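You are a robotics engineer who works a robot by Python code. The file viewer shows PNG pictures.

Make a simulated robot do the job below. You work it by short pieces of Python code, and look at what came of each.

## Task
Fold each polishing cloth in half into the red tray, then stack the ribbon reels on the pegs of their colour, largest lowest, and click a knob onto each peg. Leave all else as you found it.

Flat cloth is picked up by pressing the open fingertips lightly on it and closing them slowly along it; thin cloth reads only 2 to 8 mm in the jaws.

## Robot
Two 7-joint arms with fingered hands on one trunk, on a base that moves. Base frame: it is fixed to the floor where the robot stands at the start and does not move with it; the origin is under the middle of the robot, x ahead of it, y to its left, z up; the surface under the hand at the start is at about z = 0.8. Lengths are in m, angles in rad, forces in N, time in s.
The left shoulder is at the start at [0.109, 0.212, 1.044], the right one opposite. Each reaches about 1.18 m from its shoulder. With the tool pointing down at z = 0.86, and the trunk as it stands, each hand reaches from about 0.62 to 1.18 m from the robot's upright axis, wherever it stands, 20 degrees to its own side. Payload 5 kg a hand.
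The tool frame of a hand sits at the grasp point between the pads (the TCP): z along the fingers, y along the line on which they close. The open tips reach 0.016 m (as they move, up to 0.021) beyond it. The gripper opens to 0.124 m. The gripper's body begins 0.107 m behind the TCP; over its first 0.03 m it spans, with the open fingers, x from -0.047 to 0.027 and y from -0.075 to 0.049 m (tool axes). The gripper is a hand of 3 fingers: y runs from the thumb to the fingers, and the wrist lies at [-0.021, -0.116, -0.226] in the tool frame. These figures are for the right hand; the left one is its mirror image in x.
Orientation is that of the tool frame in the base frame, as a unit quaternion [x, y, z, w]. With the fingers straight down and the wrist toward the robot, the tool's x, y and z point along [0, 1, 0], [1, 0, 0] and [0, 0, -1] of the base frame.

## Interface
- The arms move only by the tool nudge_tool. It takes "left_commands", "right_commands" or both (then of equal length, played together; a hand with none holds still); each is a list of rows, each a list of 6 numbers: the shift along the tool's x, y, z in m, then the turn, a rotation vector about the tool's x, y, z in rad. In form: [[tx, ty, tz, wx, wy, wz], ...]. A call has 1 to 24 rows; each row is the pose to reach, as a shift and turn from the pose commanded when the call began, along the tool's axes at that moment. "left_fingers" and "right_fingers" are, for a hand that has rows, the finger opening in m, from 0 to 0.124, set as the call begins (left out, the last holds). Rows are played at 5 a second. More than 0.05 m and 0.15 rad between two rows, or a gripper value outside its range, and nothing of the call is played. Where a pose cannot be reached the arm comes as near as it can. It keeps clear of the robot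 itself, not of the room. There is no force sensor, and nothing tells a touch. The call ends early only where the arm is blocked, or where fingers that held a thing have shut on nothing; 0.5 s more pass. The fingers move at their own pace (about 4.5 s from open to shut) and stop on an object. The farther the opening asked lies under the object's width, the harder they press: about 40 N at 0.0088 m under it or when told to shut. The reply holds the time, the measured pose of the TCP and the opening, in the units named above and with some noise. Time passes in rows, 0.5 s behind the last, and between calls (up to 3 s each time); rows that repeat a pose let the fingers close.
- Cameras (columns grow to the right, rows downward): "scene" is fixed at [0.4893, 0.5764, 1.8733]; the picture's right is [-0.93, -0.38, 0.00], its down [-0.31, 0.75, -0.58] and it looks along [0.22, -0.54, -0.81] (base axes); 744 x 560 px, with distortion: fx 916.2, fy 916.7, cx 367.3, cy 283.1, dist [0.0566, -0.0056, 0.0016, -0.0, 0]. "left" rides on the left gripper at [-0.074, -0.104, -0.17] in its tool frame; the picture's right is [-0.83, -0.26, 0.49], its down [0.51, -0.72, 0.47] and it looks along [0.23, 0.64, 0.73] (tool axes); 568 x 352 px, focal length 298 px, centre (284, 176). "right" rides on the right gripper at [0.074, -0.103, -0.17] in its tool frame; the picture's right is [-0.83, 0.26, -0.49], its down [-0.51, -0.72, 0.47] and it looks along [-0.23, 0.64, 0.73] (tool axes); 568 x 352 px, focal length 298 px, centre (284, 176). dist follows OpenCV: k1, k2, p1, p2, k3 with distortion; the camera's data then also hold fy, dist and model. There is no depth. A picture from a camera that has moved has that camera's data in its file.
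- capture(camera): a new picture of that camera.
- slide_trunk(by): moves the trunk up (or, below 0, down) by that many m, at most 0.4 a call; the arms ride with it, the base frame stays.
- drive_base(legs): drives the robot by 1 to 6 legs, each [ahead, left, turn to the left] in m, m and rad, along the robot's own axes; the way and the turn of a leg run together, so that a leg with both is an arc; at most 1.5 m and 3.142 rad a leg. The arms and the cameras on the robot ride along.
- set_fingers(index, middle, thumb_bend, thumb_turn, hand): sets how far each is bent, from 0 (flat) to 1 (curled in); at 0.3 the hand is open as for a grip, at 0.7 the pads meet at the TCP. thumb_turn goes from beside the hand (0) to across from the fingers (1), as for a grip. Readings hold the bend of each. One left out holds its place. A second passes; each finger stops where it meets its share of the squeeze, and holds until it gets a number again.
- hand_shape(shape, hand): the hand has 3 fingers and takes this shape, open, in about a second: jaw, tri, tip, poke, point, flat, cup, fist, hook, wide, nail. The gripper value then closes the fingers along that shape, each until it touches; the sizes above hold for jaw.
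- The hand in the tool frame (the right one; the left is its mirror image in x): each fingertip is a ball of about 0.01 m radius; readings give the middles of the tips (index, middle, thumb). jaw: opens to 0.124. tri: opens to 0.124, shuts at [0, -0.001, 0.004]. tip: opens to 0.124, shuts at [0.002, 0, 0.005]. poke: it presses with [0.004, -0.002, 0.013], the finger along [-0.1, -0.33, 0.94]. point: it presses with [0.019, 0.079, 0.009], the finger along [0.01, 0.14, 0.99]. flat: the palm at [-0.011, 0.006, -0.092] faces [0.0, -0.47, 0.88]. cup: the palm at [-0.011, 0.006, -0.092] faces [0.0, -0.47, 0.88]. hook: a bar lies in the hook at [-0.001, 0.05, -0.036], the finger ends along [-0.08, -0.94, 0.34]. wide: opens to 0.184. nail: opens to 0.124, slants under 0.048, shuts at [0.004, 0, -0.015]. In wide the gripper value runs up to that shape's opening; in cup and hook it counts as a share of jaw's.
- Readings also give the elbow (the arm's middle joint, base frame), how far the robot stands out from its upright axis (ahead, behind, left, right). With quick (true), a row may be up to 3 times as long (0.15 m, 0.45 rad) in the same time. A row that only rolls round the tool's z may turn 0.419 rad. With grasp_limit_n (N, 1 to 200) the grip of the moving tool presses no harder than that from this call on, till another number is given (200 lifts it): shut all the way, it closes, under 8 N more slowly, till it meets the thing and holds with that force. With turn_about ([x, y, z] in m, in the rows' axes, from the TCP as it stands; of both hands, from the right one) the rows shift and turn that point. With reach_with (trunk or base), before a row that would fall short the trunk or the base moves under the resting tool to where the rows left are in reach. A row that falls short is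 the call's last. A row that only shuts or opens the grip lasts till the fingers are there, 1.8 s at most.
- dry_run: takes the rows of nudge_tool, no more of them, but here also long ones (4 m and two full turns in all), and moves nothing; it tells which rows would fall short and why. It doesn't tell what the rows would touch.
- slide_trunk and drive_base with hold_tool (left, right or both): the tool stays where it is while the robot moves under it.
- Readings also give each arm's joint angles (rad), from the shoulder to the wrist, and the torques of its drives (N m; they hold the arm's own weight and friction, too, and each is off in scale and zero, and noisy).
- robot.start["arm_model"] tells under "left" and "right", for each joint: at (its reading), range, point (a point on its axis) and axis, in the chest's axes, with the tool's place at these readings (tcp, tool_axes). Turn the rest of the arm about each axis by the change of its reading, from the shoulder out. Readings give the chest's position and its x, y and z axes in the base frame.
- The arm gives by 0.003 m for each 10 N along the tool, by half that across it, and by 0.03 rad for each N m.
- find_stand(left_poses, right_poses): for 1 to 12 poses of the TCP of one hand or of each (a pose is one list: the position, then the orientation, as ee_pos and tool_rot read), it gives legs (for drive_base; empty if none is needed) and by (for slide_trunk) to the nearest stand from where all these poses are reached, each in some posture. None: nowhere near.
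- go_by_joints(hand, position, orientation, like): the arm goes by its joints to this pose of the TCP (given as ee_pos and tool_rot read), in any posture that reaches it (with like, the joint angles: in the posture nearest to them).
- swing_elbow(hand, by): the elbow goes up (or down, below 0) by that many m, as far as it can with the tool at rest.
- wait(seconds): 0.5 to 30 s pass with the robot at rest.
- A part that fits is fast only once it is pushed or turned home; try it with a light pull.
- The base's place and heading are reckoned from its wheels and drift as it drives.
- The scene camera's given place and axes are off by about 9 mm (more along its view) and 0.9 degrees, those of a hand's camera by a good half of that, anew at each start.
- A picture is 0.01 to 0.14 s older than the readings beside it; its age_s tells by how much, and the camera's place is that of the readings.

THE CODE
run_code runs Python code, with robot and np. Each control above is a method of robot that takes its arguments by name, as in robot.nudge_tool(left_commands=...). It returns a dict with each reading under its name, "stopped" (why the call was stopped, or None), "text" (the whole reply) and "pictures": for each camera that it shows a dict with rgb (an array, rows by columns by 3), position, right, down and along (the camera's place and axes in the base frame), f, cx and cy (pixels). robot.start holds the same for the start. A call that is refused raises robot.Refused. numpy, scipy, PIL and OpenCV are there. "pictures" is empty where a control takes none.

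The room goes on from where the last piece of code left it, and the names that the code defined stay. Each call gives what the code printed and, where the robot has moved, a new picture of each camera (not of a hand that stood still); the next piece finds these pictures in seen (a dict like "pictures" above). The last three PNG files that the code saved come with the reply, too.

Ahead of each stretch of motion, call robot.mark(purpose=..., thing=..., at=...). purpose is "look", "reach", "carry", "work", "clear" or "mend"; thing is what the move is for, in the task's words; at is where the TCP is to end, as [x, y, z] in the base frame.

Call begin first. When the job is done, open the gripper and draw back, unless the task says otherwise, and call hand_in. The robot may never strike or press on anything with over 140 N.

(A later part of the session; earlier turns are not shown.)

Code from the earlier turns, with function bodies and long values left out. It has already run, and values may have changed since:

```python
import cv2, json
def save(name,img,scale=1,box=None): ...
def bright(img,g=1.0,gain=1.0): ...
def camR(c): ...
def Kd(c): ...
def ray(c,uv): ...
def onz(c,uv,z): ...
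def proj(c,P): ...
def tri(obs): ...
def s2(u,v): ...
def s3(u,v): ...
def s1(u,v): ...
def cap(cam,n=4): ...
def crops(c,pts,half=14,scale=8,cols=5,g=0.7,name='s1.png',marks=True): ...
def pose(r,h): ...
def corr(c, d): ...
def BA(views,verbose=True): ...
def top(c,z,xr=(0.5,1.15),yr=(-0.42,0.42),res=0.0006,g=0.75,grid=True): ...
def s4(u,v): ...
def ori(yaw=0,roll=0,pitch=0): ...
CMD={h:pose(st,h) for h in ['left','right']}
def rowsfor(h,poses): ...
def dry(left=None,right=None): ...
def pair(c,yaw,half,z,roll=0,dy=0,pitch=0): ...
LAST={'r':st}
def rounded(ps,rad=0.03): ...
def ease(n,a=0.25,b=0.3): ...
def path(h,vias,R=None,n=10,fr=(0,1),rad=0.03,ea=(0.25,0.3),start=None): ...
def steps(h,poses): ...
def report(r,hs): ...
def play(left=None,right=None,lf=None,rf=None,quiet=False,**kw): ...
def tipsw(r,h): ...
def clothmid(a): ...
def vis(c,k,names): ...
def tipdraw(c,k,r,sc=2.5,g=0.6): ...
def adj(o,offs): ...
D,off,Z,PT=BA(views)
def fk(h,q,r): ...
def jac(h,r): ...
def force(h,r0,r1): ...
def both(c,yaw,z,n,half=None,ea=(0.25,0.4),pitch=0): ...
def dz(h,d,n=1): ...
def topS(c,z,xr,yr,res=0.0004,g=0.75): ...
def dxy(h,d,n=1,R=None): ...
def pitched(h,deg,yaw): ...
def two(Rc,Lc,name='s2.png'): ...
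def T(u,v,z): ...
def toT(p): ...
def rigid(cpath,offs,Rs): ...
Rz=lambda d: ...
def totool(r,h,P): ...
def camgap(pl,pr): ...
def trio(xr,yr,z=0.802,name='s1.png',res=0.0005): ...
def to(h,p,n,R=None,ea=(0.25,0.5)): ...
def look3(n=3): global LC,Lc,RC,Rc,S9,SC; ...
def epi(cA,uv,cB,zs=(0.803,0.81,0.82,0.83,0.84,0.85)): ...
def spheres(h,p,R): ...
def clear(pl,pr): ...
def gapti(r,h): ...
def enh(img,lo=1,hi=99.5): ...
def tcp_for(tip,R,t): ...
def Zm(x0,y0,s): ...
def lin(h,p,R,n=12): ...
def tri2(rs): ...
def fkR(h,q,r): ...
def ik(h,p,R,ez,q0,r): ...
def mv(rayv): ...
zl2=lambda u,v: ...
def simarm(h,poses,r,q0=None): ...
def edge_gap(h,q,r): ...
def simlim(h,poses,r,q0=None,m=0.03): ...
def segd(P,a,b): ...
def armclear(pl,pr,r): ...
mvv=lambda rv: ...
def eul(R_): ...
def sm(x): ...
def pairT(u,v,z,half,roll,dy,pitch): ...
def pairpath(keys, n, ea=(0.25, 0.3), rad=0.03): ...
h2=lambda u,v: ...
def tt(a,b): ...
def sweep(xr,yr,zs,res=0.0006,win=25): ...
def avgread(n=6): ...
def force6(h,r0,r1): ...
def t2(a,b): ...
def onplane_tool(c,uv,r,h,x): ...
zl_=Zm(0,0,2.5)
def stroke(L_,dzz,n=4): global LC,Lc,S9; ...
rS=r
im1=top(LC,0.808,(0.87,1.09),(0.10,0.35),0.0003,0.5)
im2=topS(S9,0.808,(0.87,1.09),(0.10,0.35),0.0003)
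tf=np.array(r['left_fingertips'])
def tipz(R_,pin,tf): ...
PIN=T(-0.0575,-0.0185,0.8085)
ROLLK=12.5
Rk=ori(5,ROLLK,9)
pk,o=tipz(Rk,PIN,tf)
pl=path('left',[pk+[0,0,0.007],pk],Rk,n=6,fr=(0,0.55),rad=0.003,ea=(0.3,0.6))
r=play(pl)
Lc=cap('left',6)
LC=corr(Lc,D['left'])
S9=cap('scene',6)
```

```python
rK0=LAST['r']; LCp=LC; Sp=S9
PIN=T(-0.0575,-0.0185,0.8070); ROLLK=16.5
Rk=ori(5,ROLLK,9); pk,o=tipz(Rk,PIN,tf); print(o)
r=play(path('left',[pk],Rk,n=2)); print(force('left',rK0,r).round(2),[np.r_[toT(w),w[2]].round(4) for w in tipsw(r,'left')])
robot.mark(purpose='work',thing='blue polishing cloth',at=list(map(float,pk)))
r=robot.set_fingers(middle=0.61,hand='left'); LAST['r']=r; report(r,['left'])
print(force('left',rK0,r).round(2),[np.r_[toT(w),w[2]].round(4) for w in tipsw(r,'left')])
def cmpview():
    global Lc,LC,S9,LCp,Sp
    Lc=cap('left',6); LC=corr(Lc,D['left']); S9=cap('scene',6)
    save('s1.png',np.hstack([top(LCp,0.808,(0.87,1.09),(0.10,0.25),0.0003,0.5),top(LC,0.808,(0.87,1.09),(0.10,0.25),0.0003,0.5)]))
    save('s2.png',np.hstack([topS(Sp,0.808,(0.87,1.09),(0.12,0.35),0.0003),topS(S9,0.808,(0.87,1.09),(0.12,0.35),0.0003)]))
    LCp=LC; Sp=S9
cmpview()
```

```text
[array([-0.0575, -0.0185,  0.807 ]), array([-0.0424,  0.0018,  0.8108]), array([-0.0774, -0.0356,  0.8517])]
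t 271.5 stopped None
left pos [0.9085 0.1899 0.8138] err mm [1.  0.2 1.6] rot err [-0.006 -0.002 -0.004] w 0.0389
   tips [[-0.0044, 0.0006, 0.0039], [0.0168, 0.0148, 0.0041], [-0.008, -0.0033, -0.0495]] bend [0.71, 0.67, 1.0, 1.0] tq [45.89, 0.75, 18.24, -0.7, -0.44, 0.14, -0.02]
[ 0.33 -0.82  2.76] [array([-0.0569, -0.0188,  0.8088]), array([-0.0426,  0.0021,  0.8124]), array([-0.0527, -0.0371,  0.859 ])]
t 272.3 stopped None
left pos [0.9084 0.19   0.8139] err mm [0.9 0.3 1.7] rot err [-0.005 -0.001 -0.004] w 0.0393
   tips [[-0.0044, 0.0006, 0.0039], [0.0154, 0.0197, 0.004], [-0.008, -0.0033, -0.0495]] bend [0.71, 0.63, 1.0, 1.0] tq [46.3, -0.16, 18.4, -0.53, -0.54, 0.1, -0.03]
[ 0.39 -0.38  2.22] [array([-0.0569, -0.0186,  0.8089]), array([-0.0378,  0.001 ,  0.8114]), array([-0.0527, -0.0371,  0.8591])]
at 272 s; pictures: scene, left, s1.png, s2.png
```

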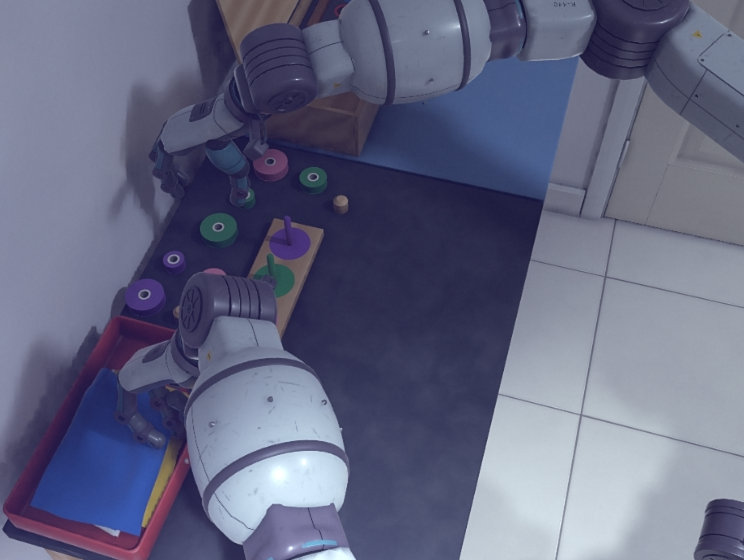

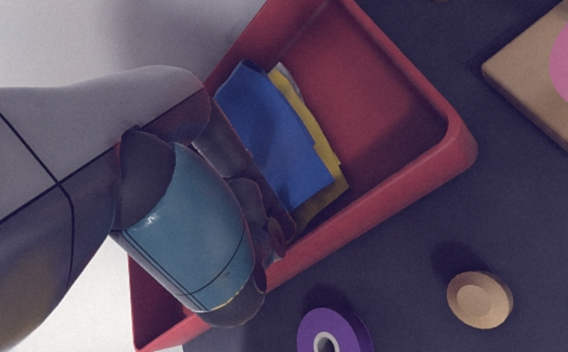

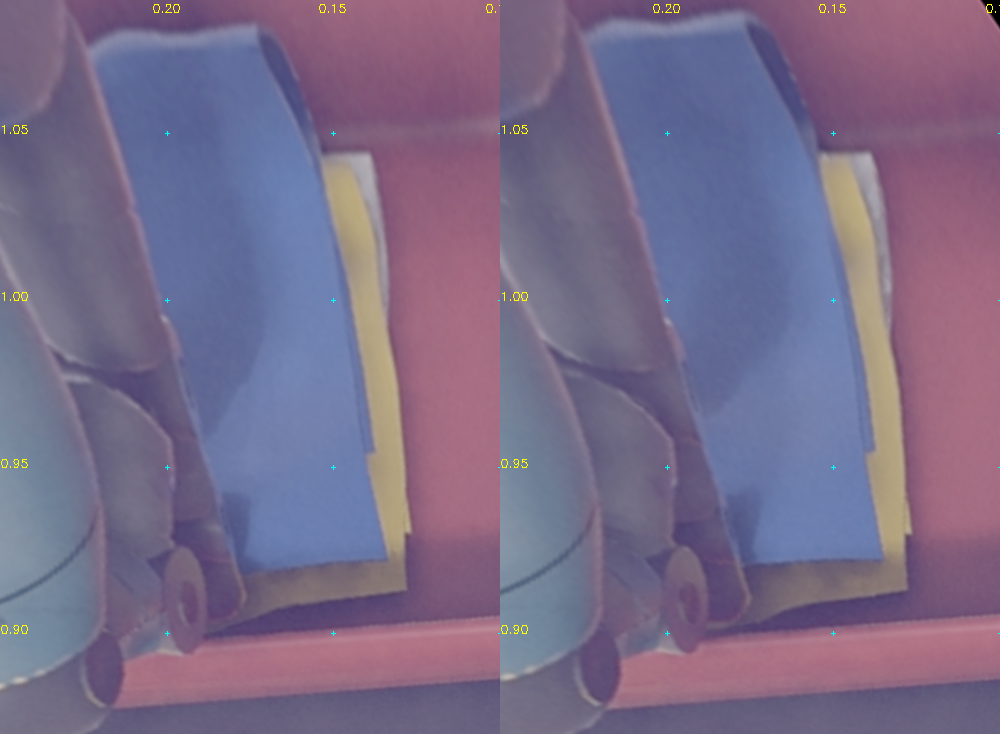

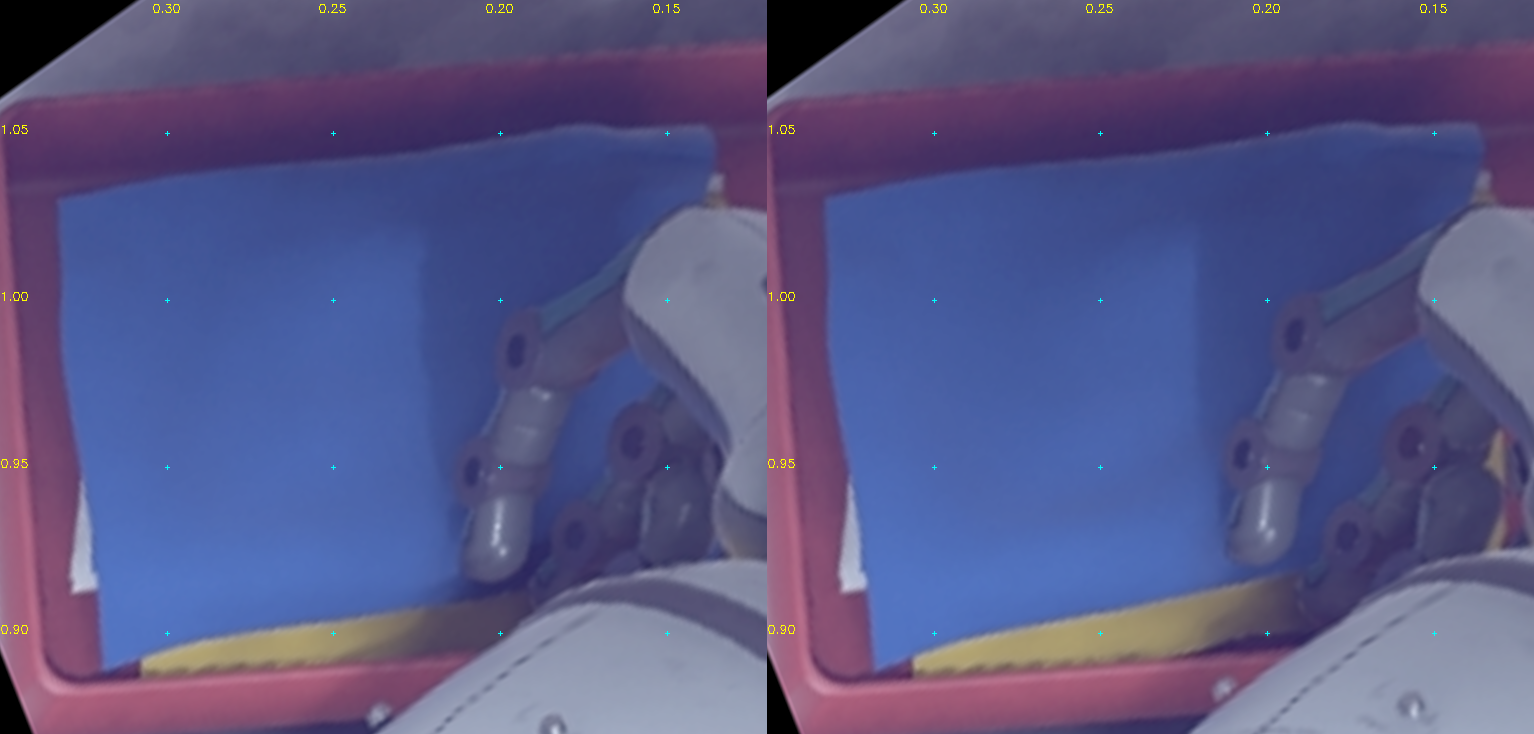

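```python
ROLLK=19
Rk=ori(5,ROLLK,9.5); pk,o=tipz(Rk,PIN,tf); print(o)
r=play(path('left',[pk],Rk,n=1),quiet=True)
r=robot.set_fingers(middle=0.55,hand='left'); LAST['r']=r; report(r,['left'])
print(force('left',rK0,r).round(2),[np.r_[toT(w),w[2]].round(4) for w in tipsw(r,'left')])
cmpview()
```

```text
[array([-0.0575, -0.0185,  0.807 ]), array([-0.0425,  0.0017,  0.8116]), array([-0.0771, -0.0376,  0.8511])]
t 273.7 stopped None
left pos [0.9085 0.1897 0.8142] err mm [0.9 0.3 1.9] rot err [-0.003 -0.007  0.002] w 0.0393
   tips [[-0.0044, 0.0012, 0.0039], [0.0147, 0.0311, 0.0038], [-0.008, -0.0033, -0.0495]] bend [0.71, 0.57, 1.0, 1.0] tq [47.14, 0.59, 18.47, -0.32, -0.57, 0.07, 0.03]
[ 0.71 -0.82  1.32] [array([-0.0563, -0.0187,  0.809 ]), array([-0.0266,  0.0007,  0.8107]), array([-0.0524, -0.0394,  0.8584])]
at 274 s; pictures: scene, s1.png, s2.png
```

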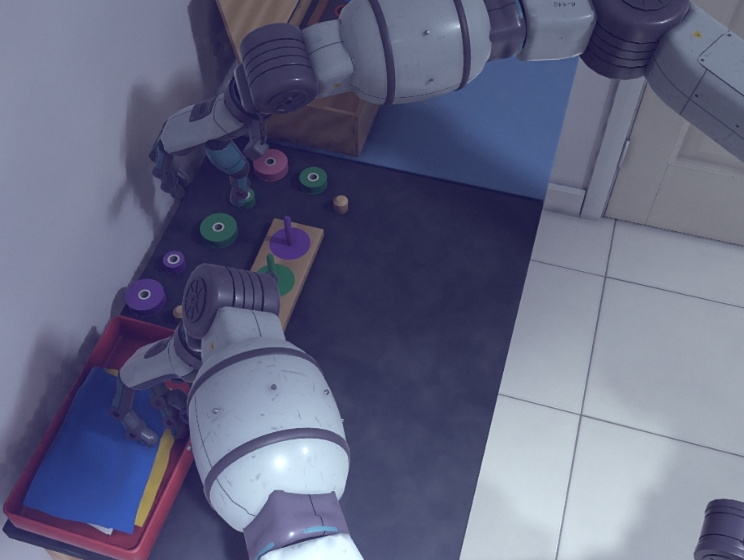

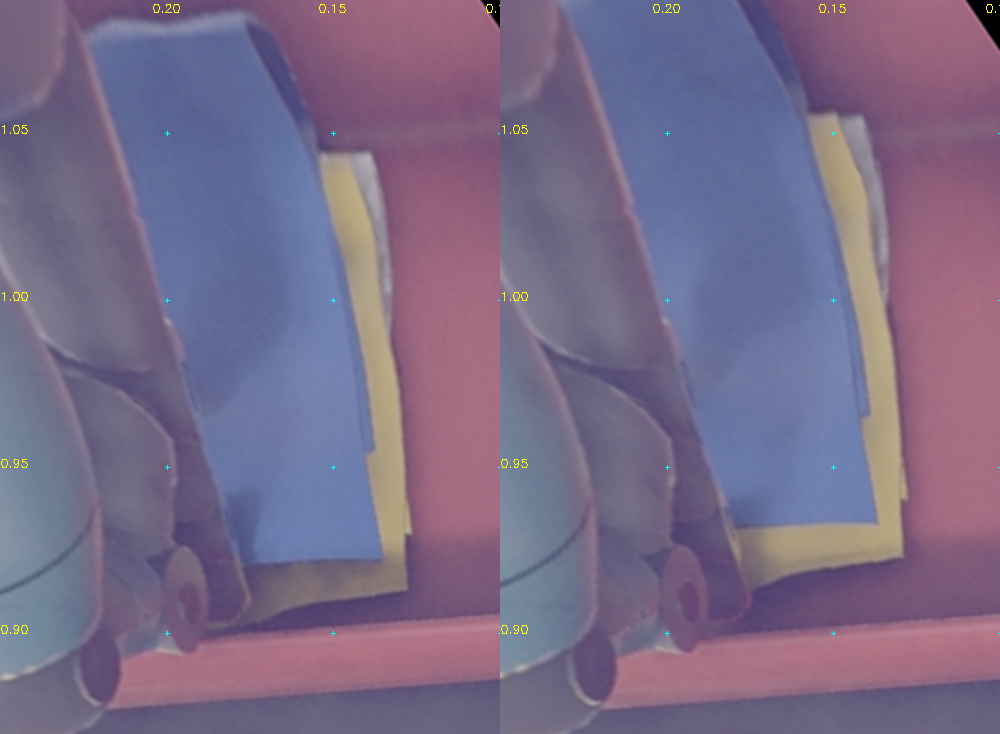

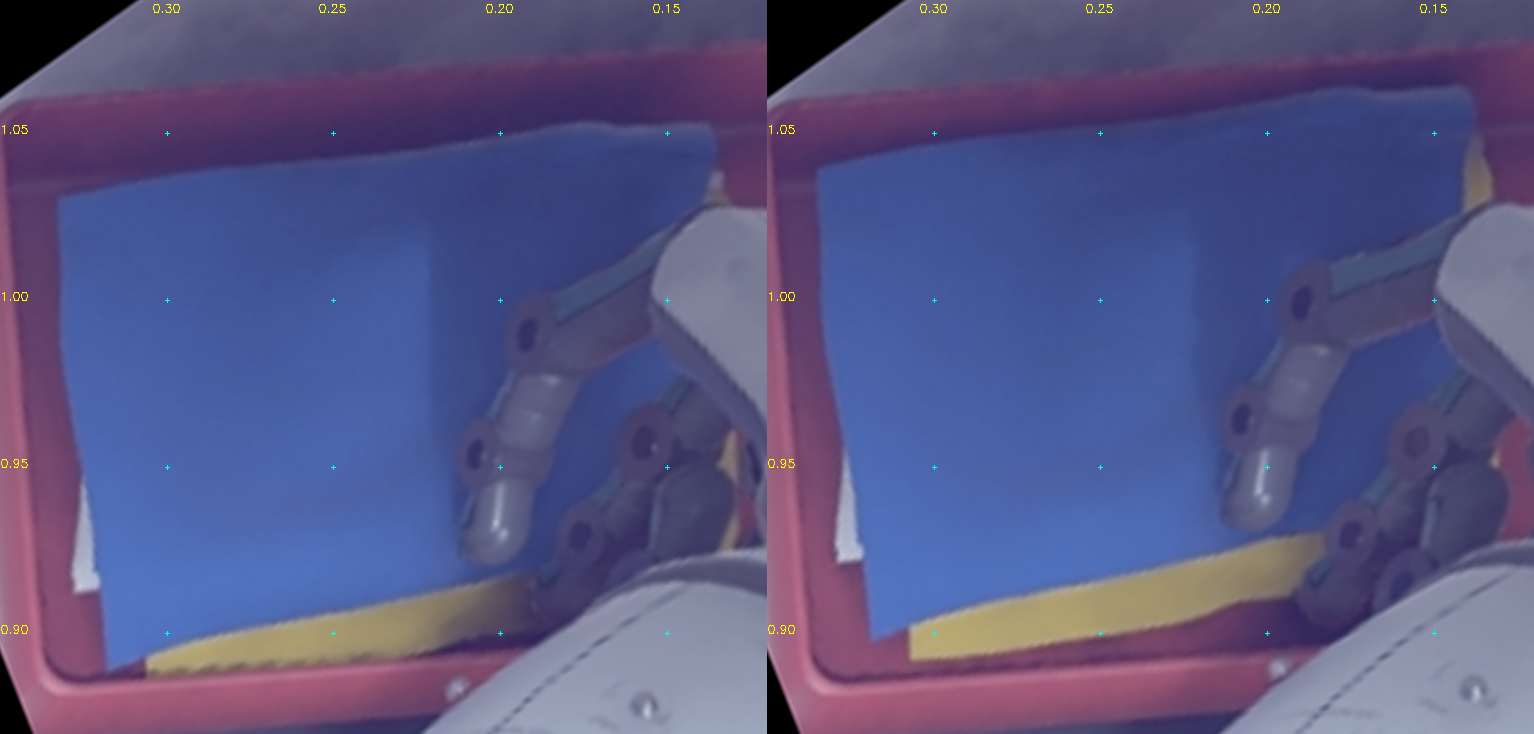

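```python
p,R_=CMD['left']
Rk=ori(5,14,3); PIN=np.array([0.9262,0.1405,0.8205]); pk=tcp_for(PIN,Rk,tf[0])
pl=path('left',[p+[0,0,0.014],pk],Rk,n=6,fr=(0.25,1),rad=0.008,ea=(0.3,0.35))
print(steps('left',pl),clear(pl,[CMD['right']]*6))
robot.mark(purpose='mend',thing='blue polishing cloth',at=list(map(float,pk)))
r=play(pl,quiet=True)
r=robot.set_fingers(middle=0.67,hand='left'); LAST['r']=r; report(r,['left']); rS=r
print([np.r_[w].round(4) for w in tipsw(r,'left')])
Lc=cap('left',8); LC=corr(Lc,D['left']); S9=cap('scene',6)
im1=top(LC,0.805,(0.88,1.00),(0.10,0.22),0.00015,0.5); im2=topS(S9,0.805,(0.88,1.00),(0.10,0.22),0.00015)
for im in (im1,im2):
    for w in tipsw(r,'left')[:2]: cv2.circle(im,(int((0.22-w[1])/0.00015),int((1.0-w[0])/0.00015)),5,(255,0,0),1)
save('s1.png',np.hstack([im1,im2]))
save('s2.png',tipdraw(Lc,'left',r,2.5,0.55))
```

```text
(np.float64(0.014459783107611264), 0.0458319683139704) (np.float64(0.1012), 5, 0, 0)
t 276.2 stopped None
left pos [0.926  0.1438 0.826 ] err mm [0.8 0.4 0.5] rot err [ 0.003 -0.006  0.001] w 0.0393
   tips [[-0.0044, 0.0012, 0.0039], [0.0164, 0.0142, 0.0053], [-0.009, -0.0036, -0.0501]] bend [0.71, 0.67, 1.0, 1.0] tq [49.66, 0.59, 20.79, -0.65, -1.01, 0.24, -0.03]
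[array([0.9273, 0.1406, 0.8211]), array([0.9383, 0.1623, 0.8242]), array([0.9266, 0.1228, 0.8725])]
at 276 s; pictures: scene, left, s1.png, s2.png
```

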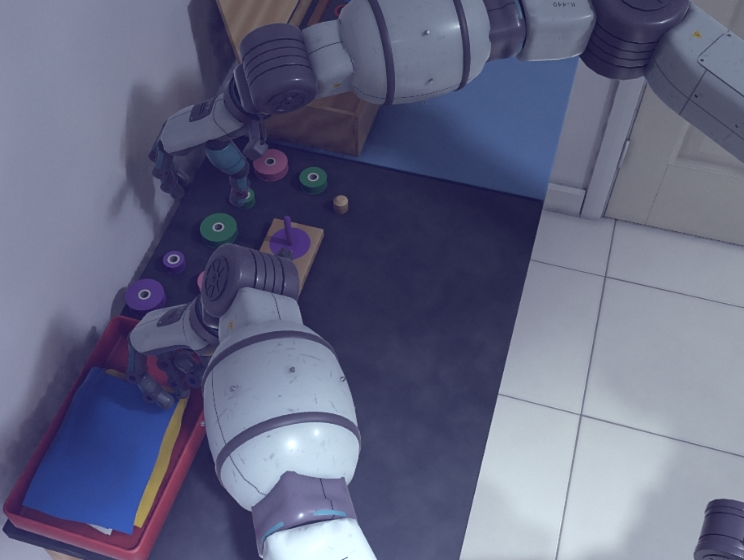

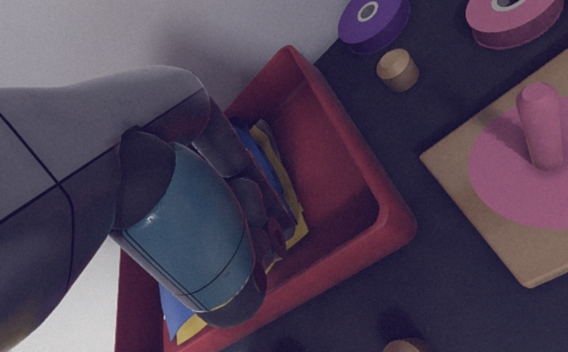

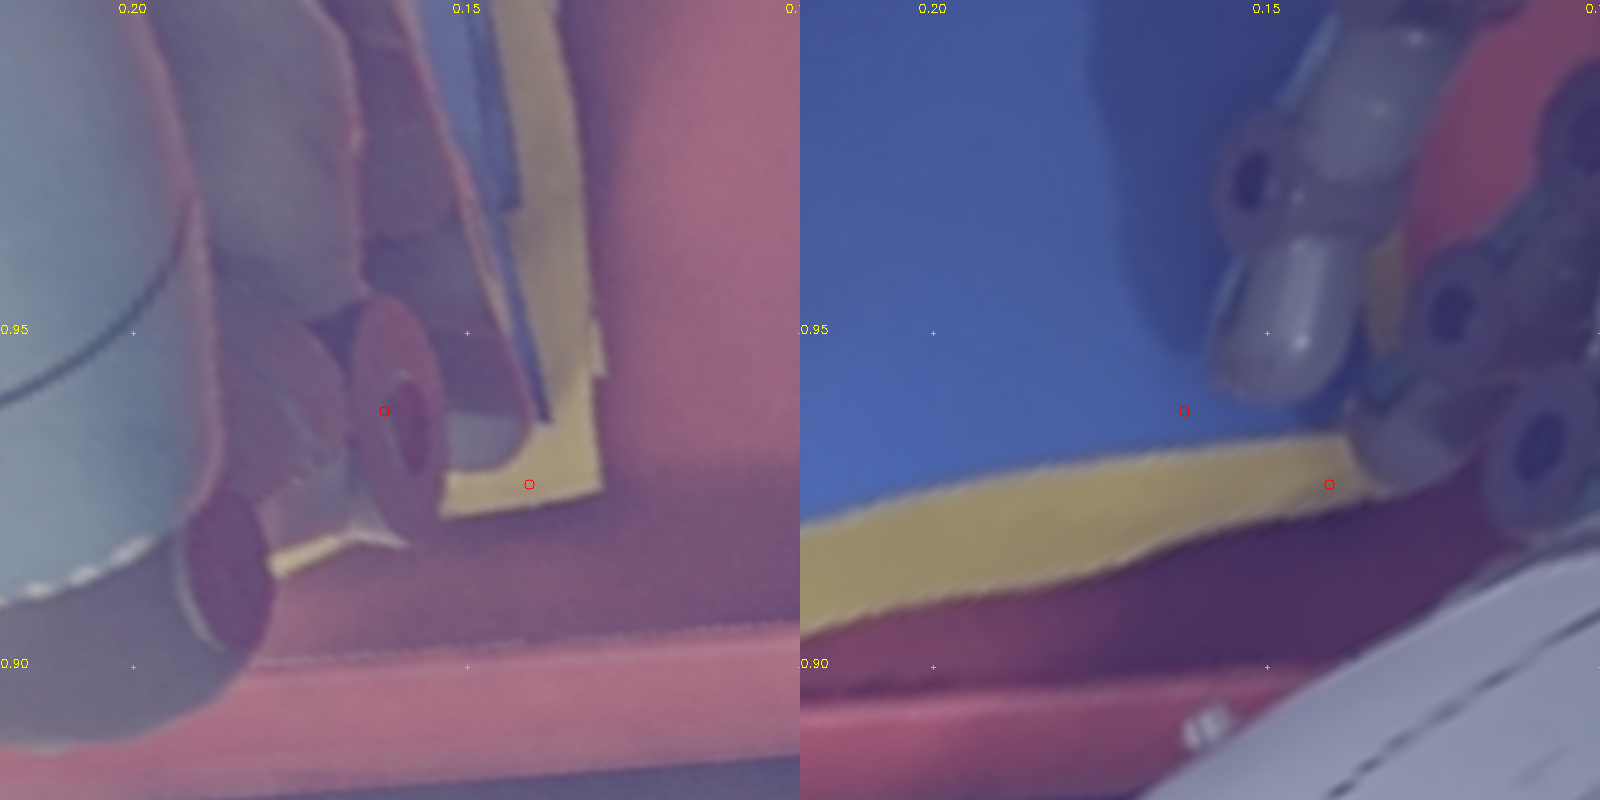

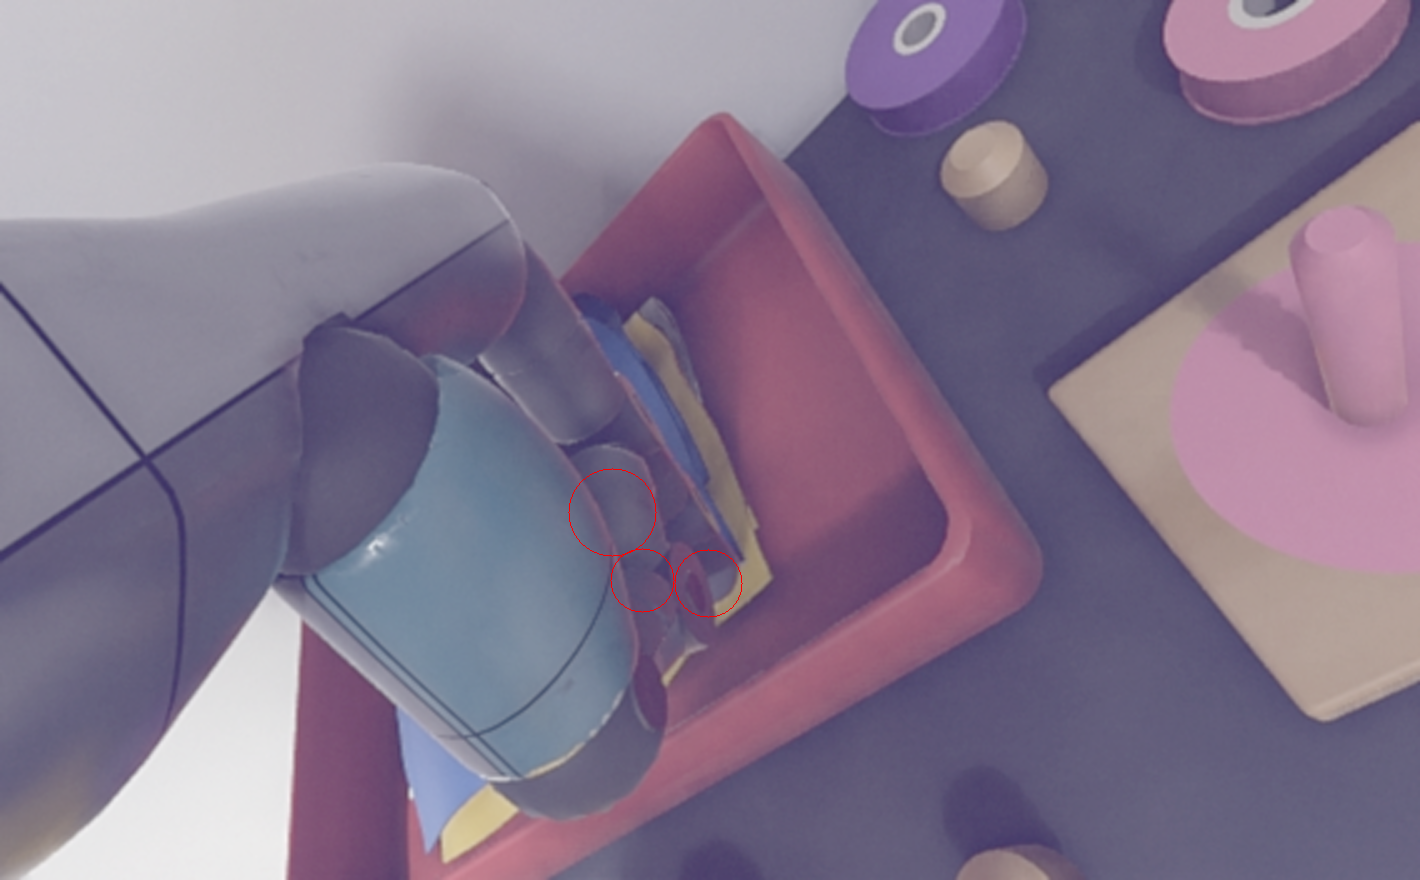

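```python
tf=np.array(LAST['r']['left_fingertips'])
ROLLK=16; Rk=ori(5,ROLLK,3); PIN=np.array([0.9284,0.1405,0.8065]); pk=tcp_for(PIN,Rk,tf[0])
print([(pk+Rk@t_).round(4) for t_ in tf])
pl=path('left',[pk+[0,0,0.008],pk],Rk,n=5,fr=(0,0.5),rad=0.003,ea=(0.3,0.7))
r=play(pl); rK0=r; print(force('left',rS,r).round(2),tipsw(r,'left').round(4))
LCp=LC; Sp=S9; cmpview()
```

```text
[array([0.9284, 0.1405, 0.8065]), array([0.9395, 0.1621, 0.8102]), array([0.9281, 0.121 , 0.8573])]
t 277.3 stopped None
left pos [0.9279 0.1439 0.8146] err mm [0.8 0.4 3.1] rot err [-0.001 -0.008  0.   ] w 0.0393
   tips [[-0.0046, 0.0015, 0.0044], [0.0164, 0.0142, 0.0053], [-0.009, -0.0036, -0.0501]] bend [0.71, 0.67, 1.0, 1.0] tq [46.58, -0.29, 19.17, -0.48, -0.5, 0.3, 0.02]
[-0.01  0.71  3.76] [[0.9295 0.1408 0.809 ]
 [0.9402 0.1625 0.8134]
 [0.9285 0.1215 0.8604]]
at 277 s; pictures: scene, left, s1.png, s2.png
```

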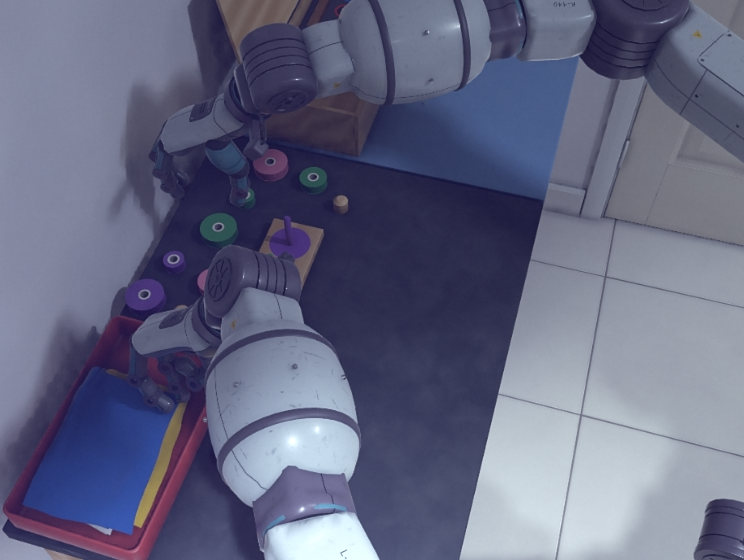

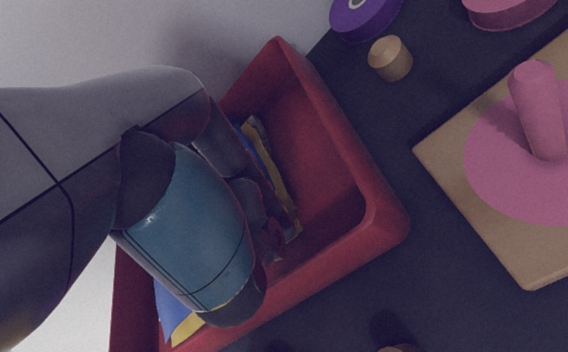

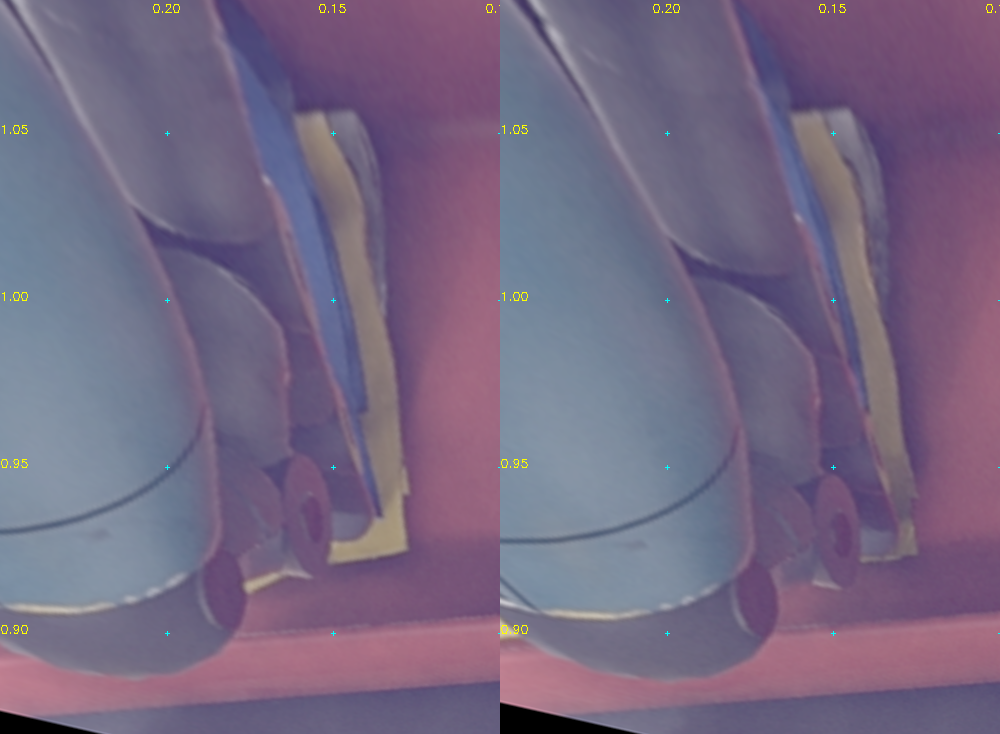

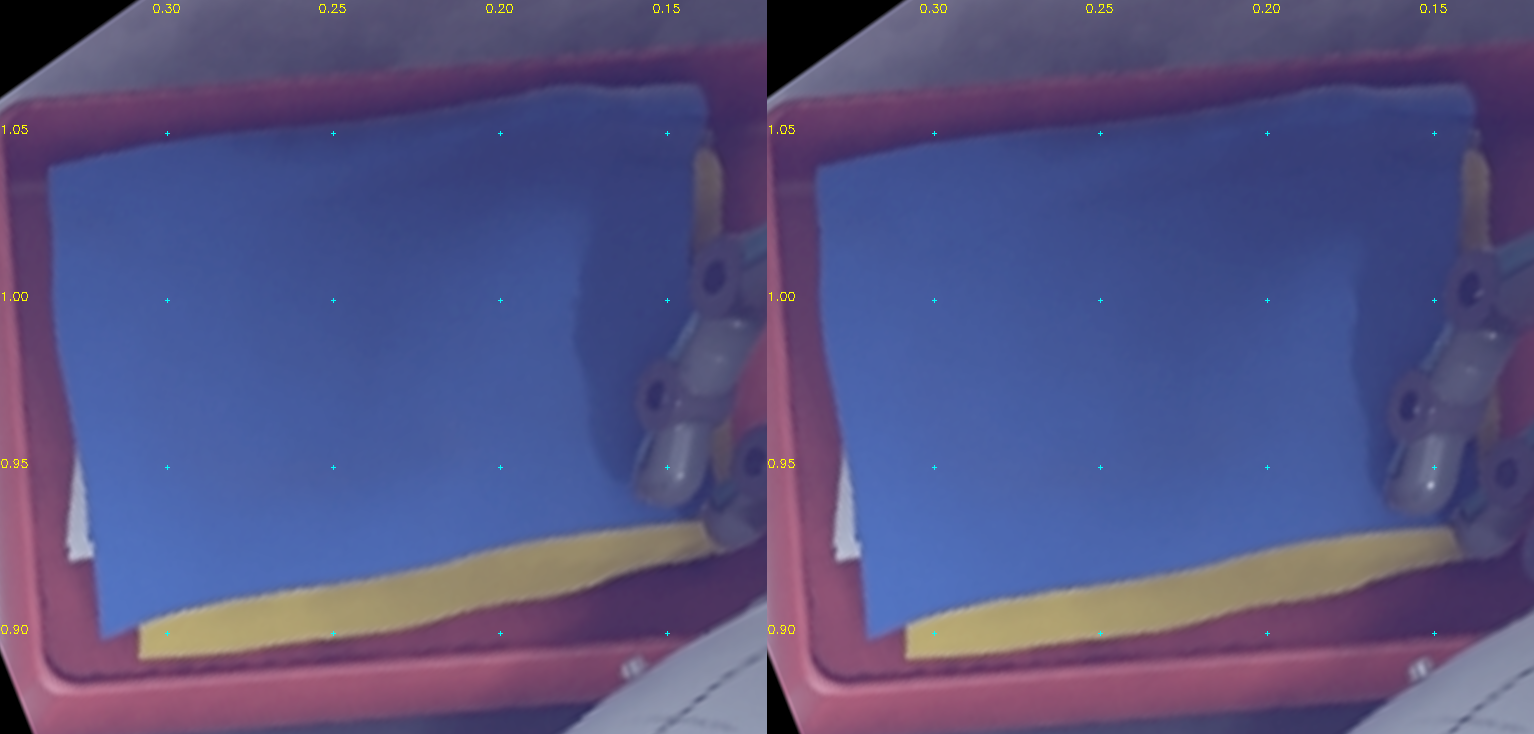

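```python
ROLLK=11; Rk=ori(5,ROLLK,3); PIN=np.array([0.9284,0.1405,0.8055]); pk=tcp_for(PIN,Rk,tf[0])
r=play(path('left',[pk],Rk,n=2)); print(force('left',rS,r).round(2),tipsw(r,'left').round(4))
robot.mark(purpose='work',thing='blue polishing cloth',at=list(map(float,pk)))
r=robot.set_fingers(middle=0.61,hand='left'); LAST['r']=r; report(r,['left'])
print(force('left',rS,r).round(2),tipsw(r,'left').round(4))
cmpview()
```

```text
t 278.1 stopped None
left pos [0.9279 0.1444 0.8141] err mm [0.8 0.4 3.9] rot err [ 0.    -0.001  0.004] w 0.0389
   tips [[-0.0045, -0.0004, 0.004], [0.0164, 0.0142, 0.0053], [-0.009, -0.0036, -0.0501]] bend [0.71, 0.67, 1.0, 1.0] tq [44.14, -0.26, 18.51, -0.23, -0.13, 0.31, -0.09]
[0.15 1.14 6.31] [[0.9276 0.1407 0.8093]
 [0.9402 0.1628 0.8113]
 [0.9285 0.1259 0.8617]]
t 278.9 stopped None
left pos [0.9275 0.1444 0.8142] err mm [0.4 0.4 4. ] rot err [ 0.    -0.001  0.004] w 0.0393
   tips [[-0.0042, 0.0009, 0.004], [0.0163, 0.0211, 0.0035], [-0.009, -0.0036, -0.0501]] bend [0.71, 0.63, 1.0, 1.0] tq [45.51, 0.8, 18.77, 0.08, -0.47, 0.35, -0.01]
[-0.2   0.47  4.91] [[0.9285 0.1411 0.8094]
 [0.9468 0.1631 0.8128]
 [0.9281 0.1259 0.8618]]
at 279 s; pictures: scene, left, s1.png, s2.png
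```

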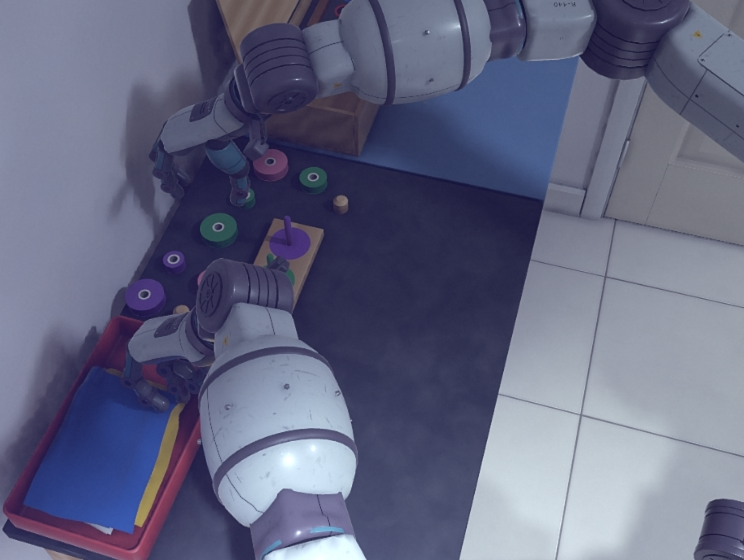

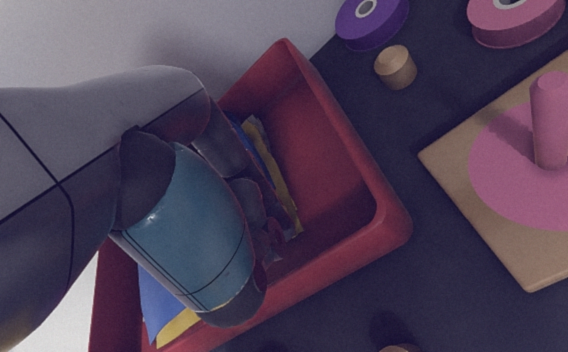

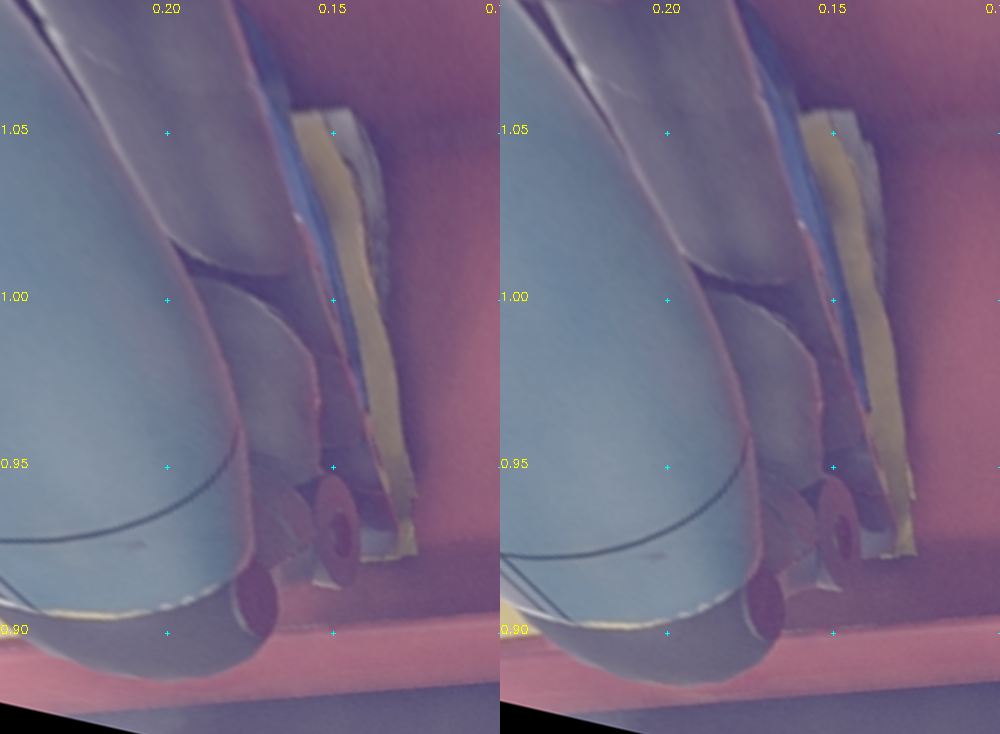

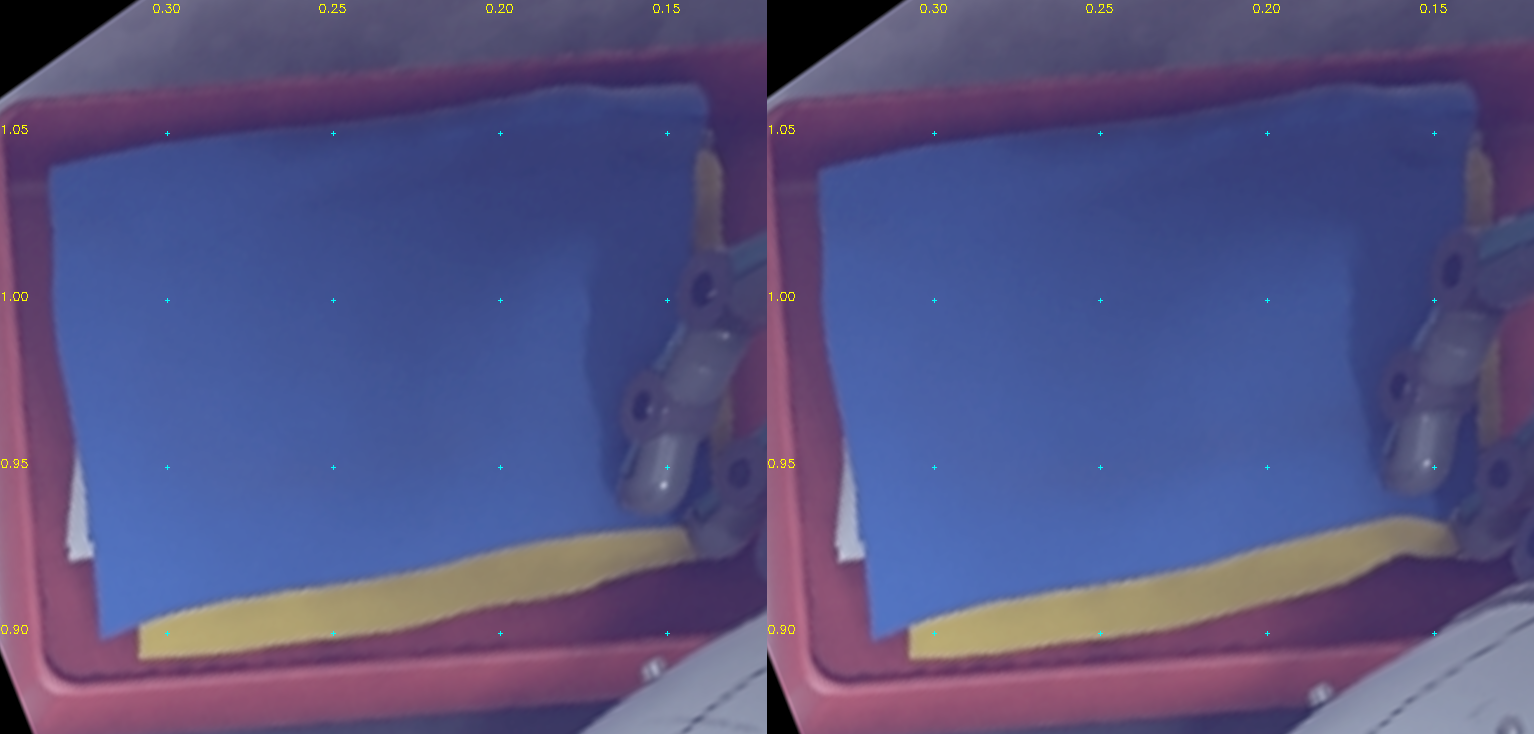

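```python
ROLLK=13; Rk=ori(5,ROLLK,3); pk=tcp_for(PIN,Rk,tf[0])
r=play(path('left',[pk],Rk,n=1),quiet=True)
r=robot.set_fingers(middle=0.54,hand='left'); LAST['r']=r; report(r,['left'])
print(force('left',rS,r).round(2),tipsw(r,'left').round(4))
cmpview()
```

```text
t 280.3 stopped None
left pos [0.9277 0.1436 0.8141] err mm [ 0.6 -0.2  3.8] rot err [-0.006 -0.006  0.005] w 0.0393
   tips [[-0.0043, 0.0008, 0.0039], [0.0163, 0.0316, 0.0034], [-0.009, -0.0036, -0.0501]] bend [0.71, 0.56, 1.0, 1.0] tq [46.19, 0.75, 18.58, -0.27, -0.76, 0.3, 0.0]
[-0.89  0.05  4.5 ] [[0.9286 0.1403 0.8093]
 [0.9574 0.1634 0.8129]
 [0.9283 0.1238 0.8611]]
at 280 s; pictures: scene, s1.png, s2.png
```

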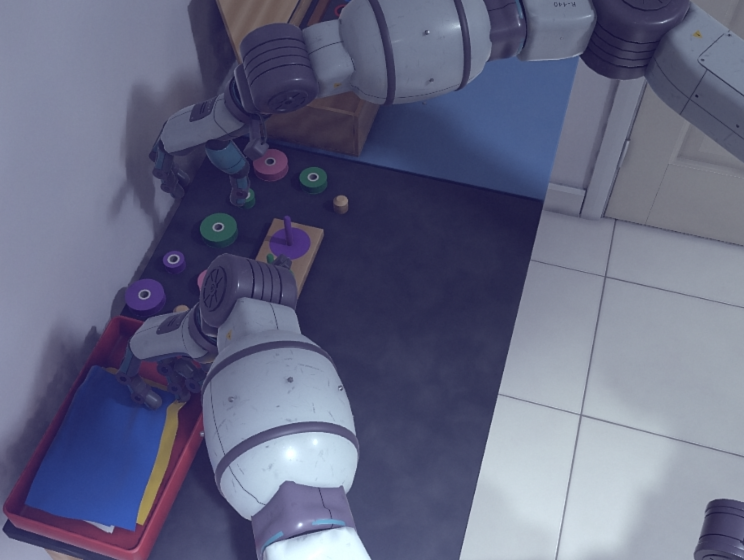

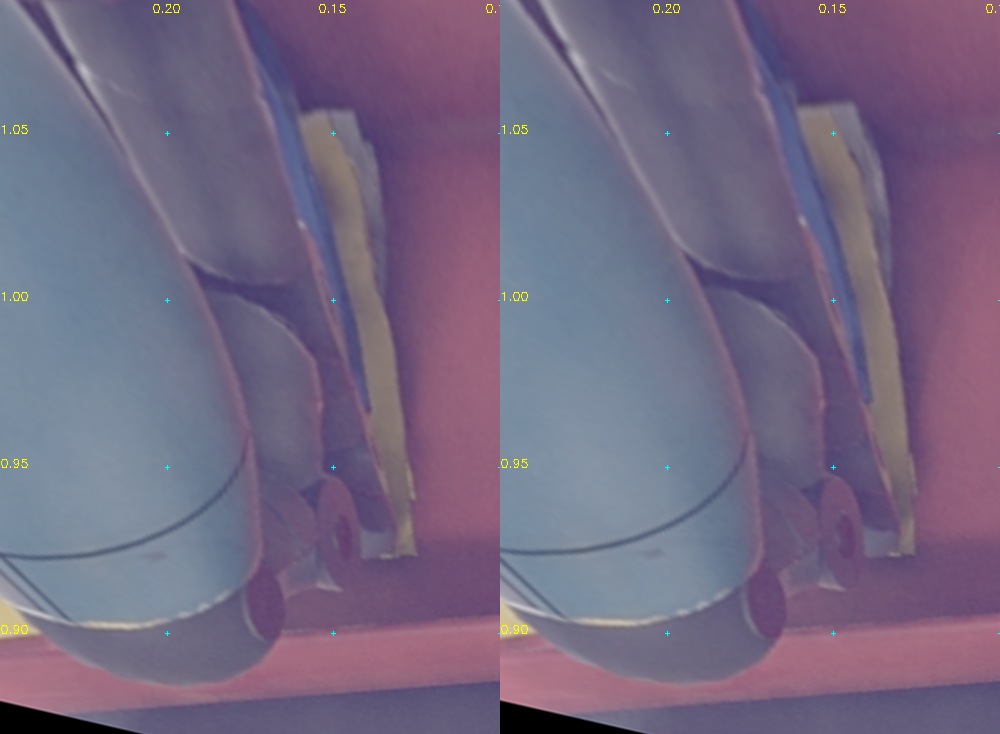

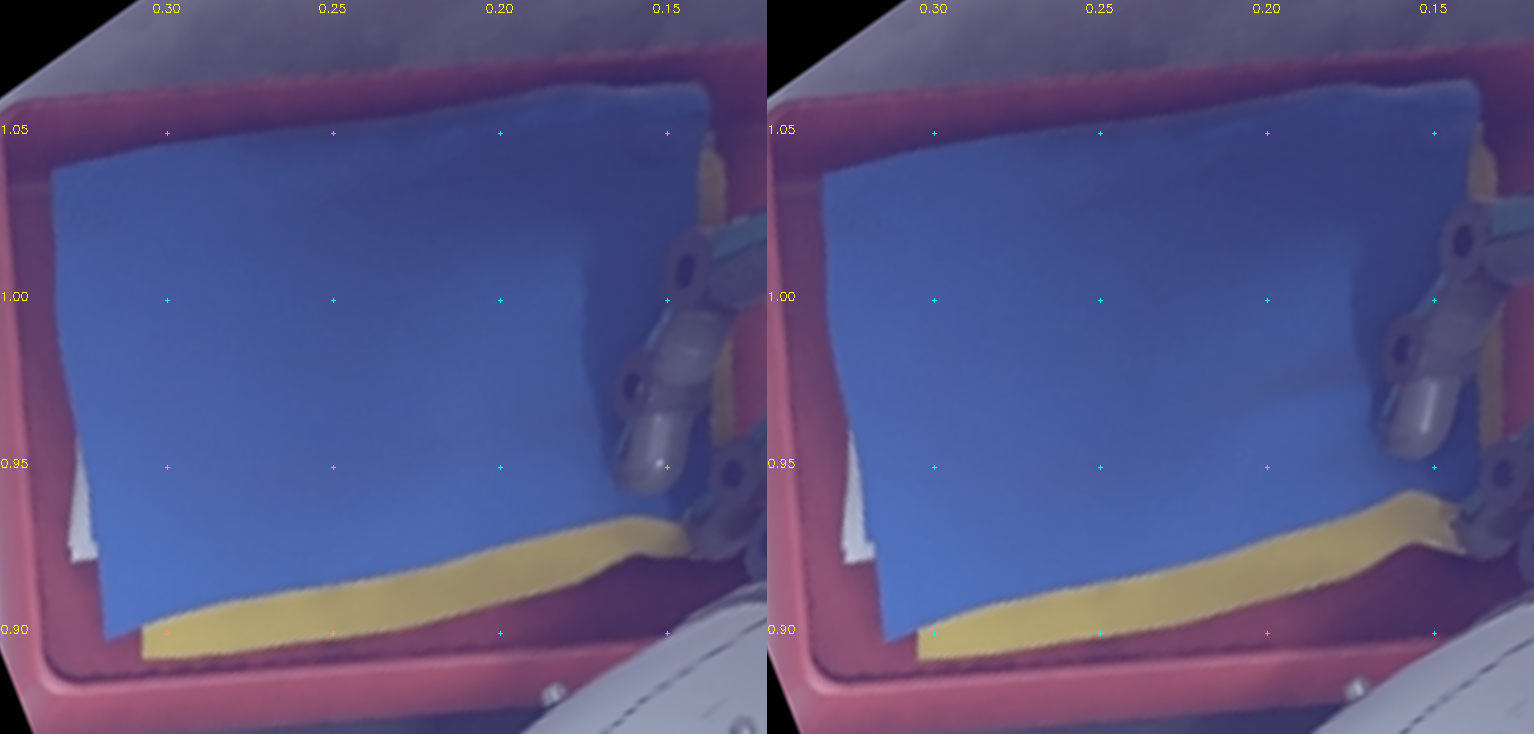

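```python
ROLLK=15; Rk=ori(5,ROLLK,3); pk=tcp_for(PIN,Rk,tf[0])
r=play(path('left',[pk],Rk,n=1),quiet=True)
r=robot.set_fingers(middle=0.475,hand='left'); LAST['r']=r; report(r,['left'])
print(force('left',rS,r).round(2),tipsw(r,'left').round(4))
cmpview()
```

```text
t 281.7 stopped None
left pos [0.9279 0.144  0.8139] err mm [0.8 0.4 3.4] rot err [-0.005 -0.009  0.005] w 0.0393
   tips [[-0.0043, 0.0008, 0.0039], [0.0159, 0.0437, 0.0042], [-0.0081, -0.0038, -0.0506]] bend [0.71, 0.48, 1.0, 1.0] tq [47.24, 1.28, 18.86, -0.41, -0.71, 0.2, 0.0]
[-0.13 -0.47  3.23] [[0.9288 0.1409 0.809 ]
 [0.9696 0.1649 0.812 ]
 [0.9283 0.1232 0.8609]]
at 282 s; pictures: scene, s1.png, s2.png
```

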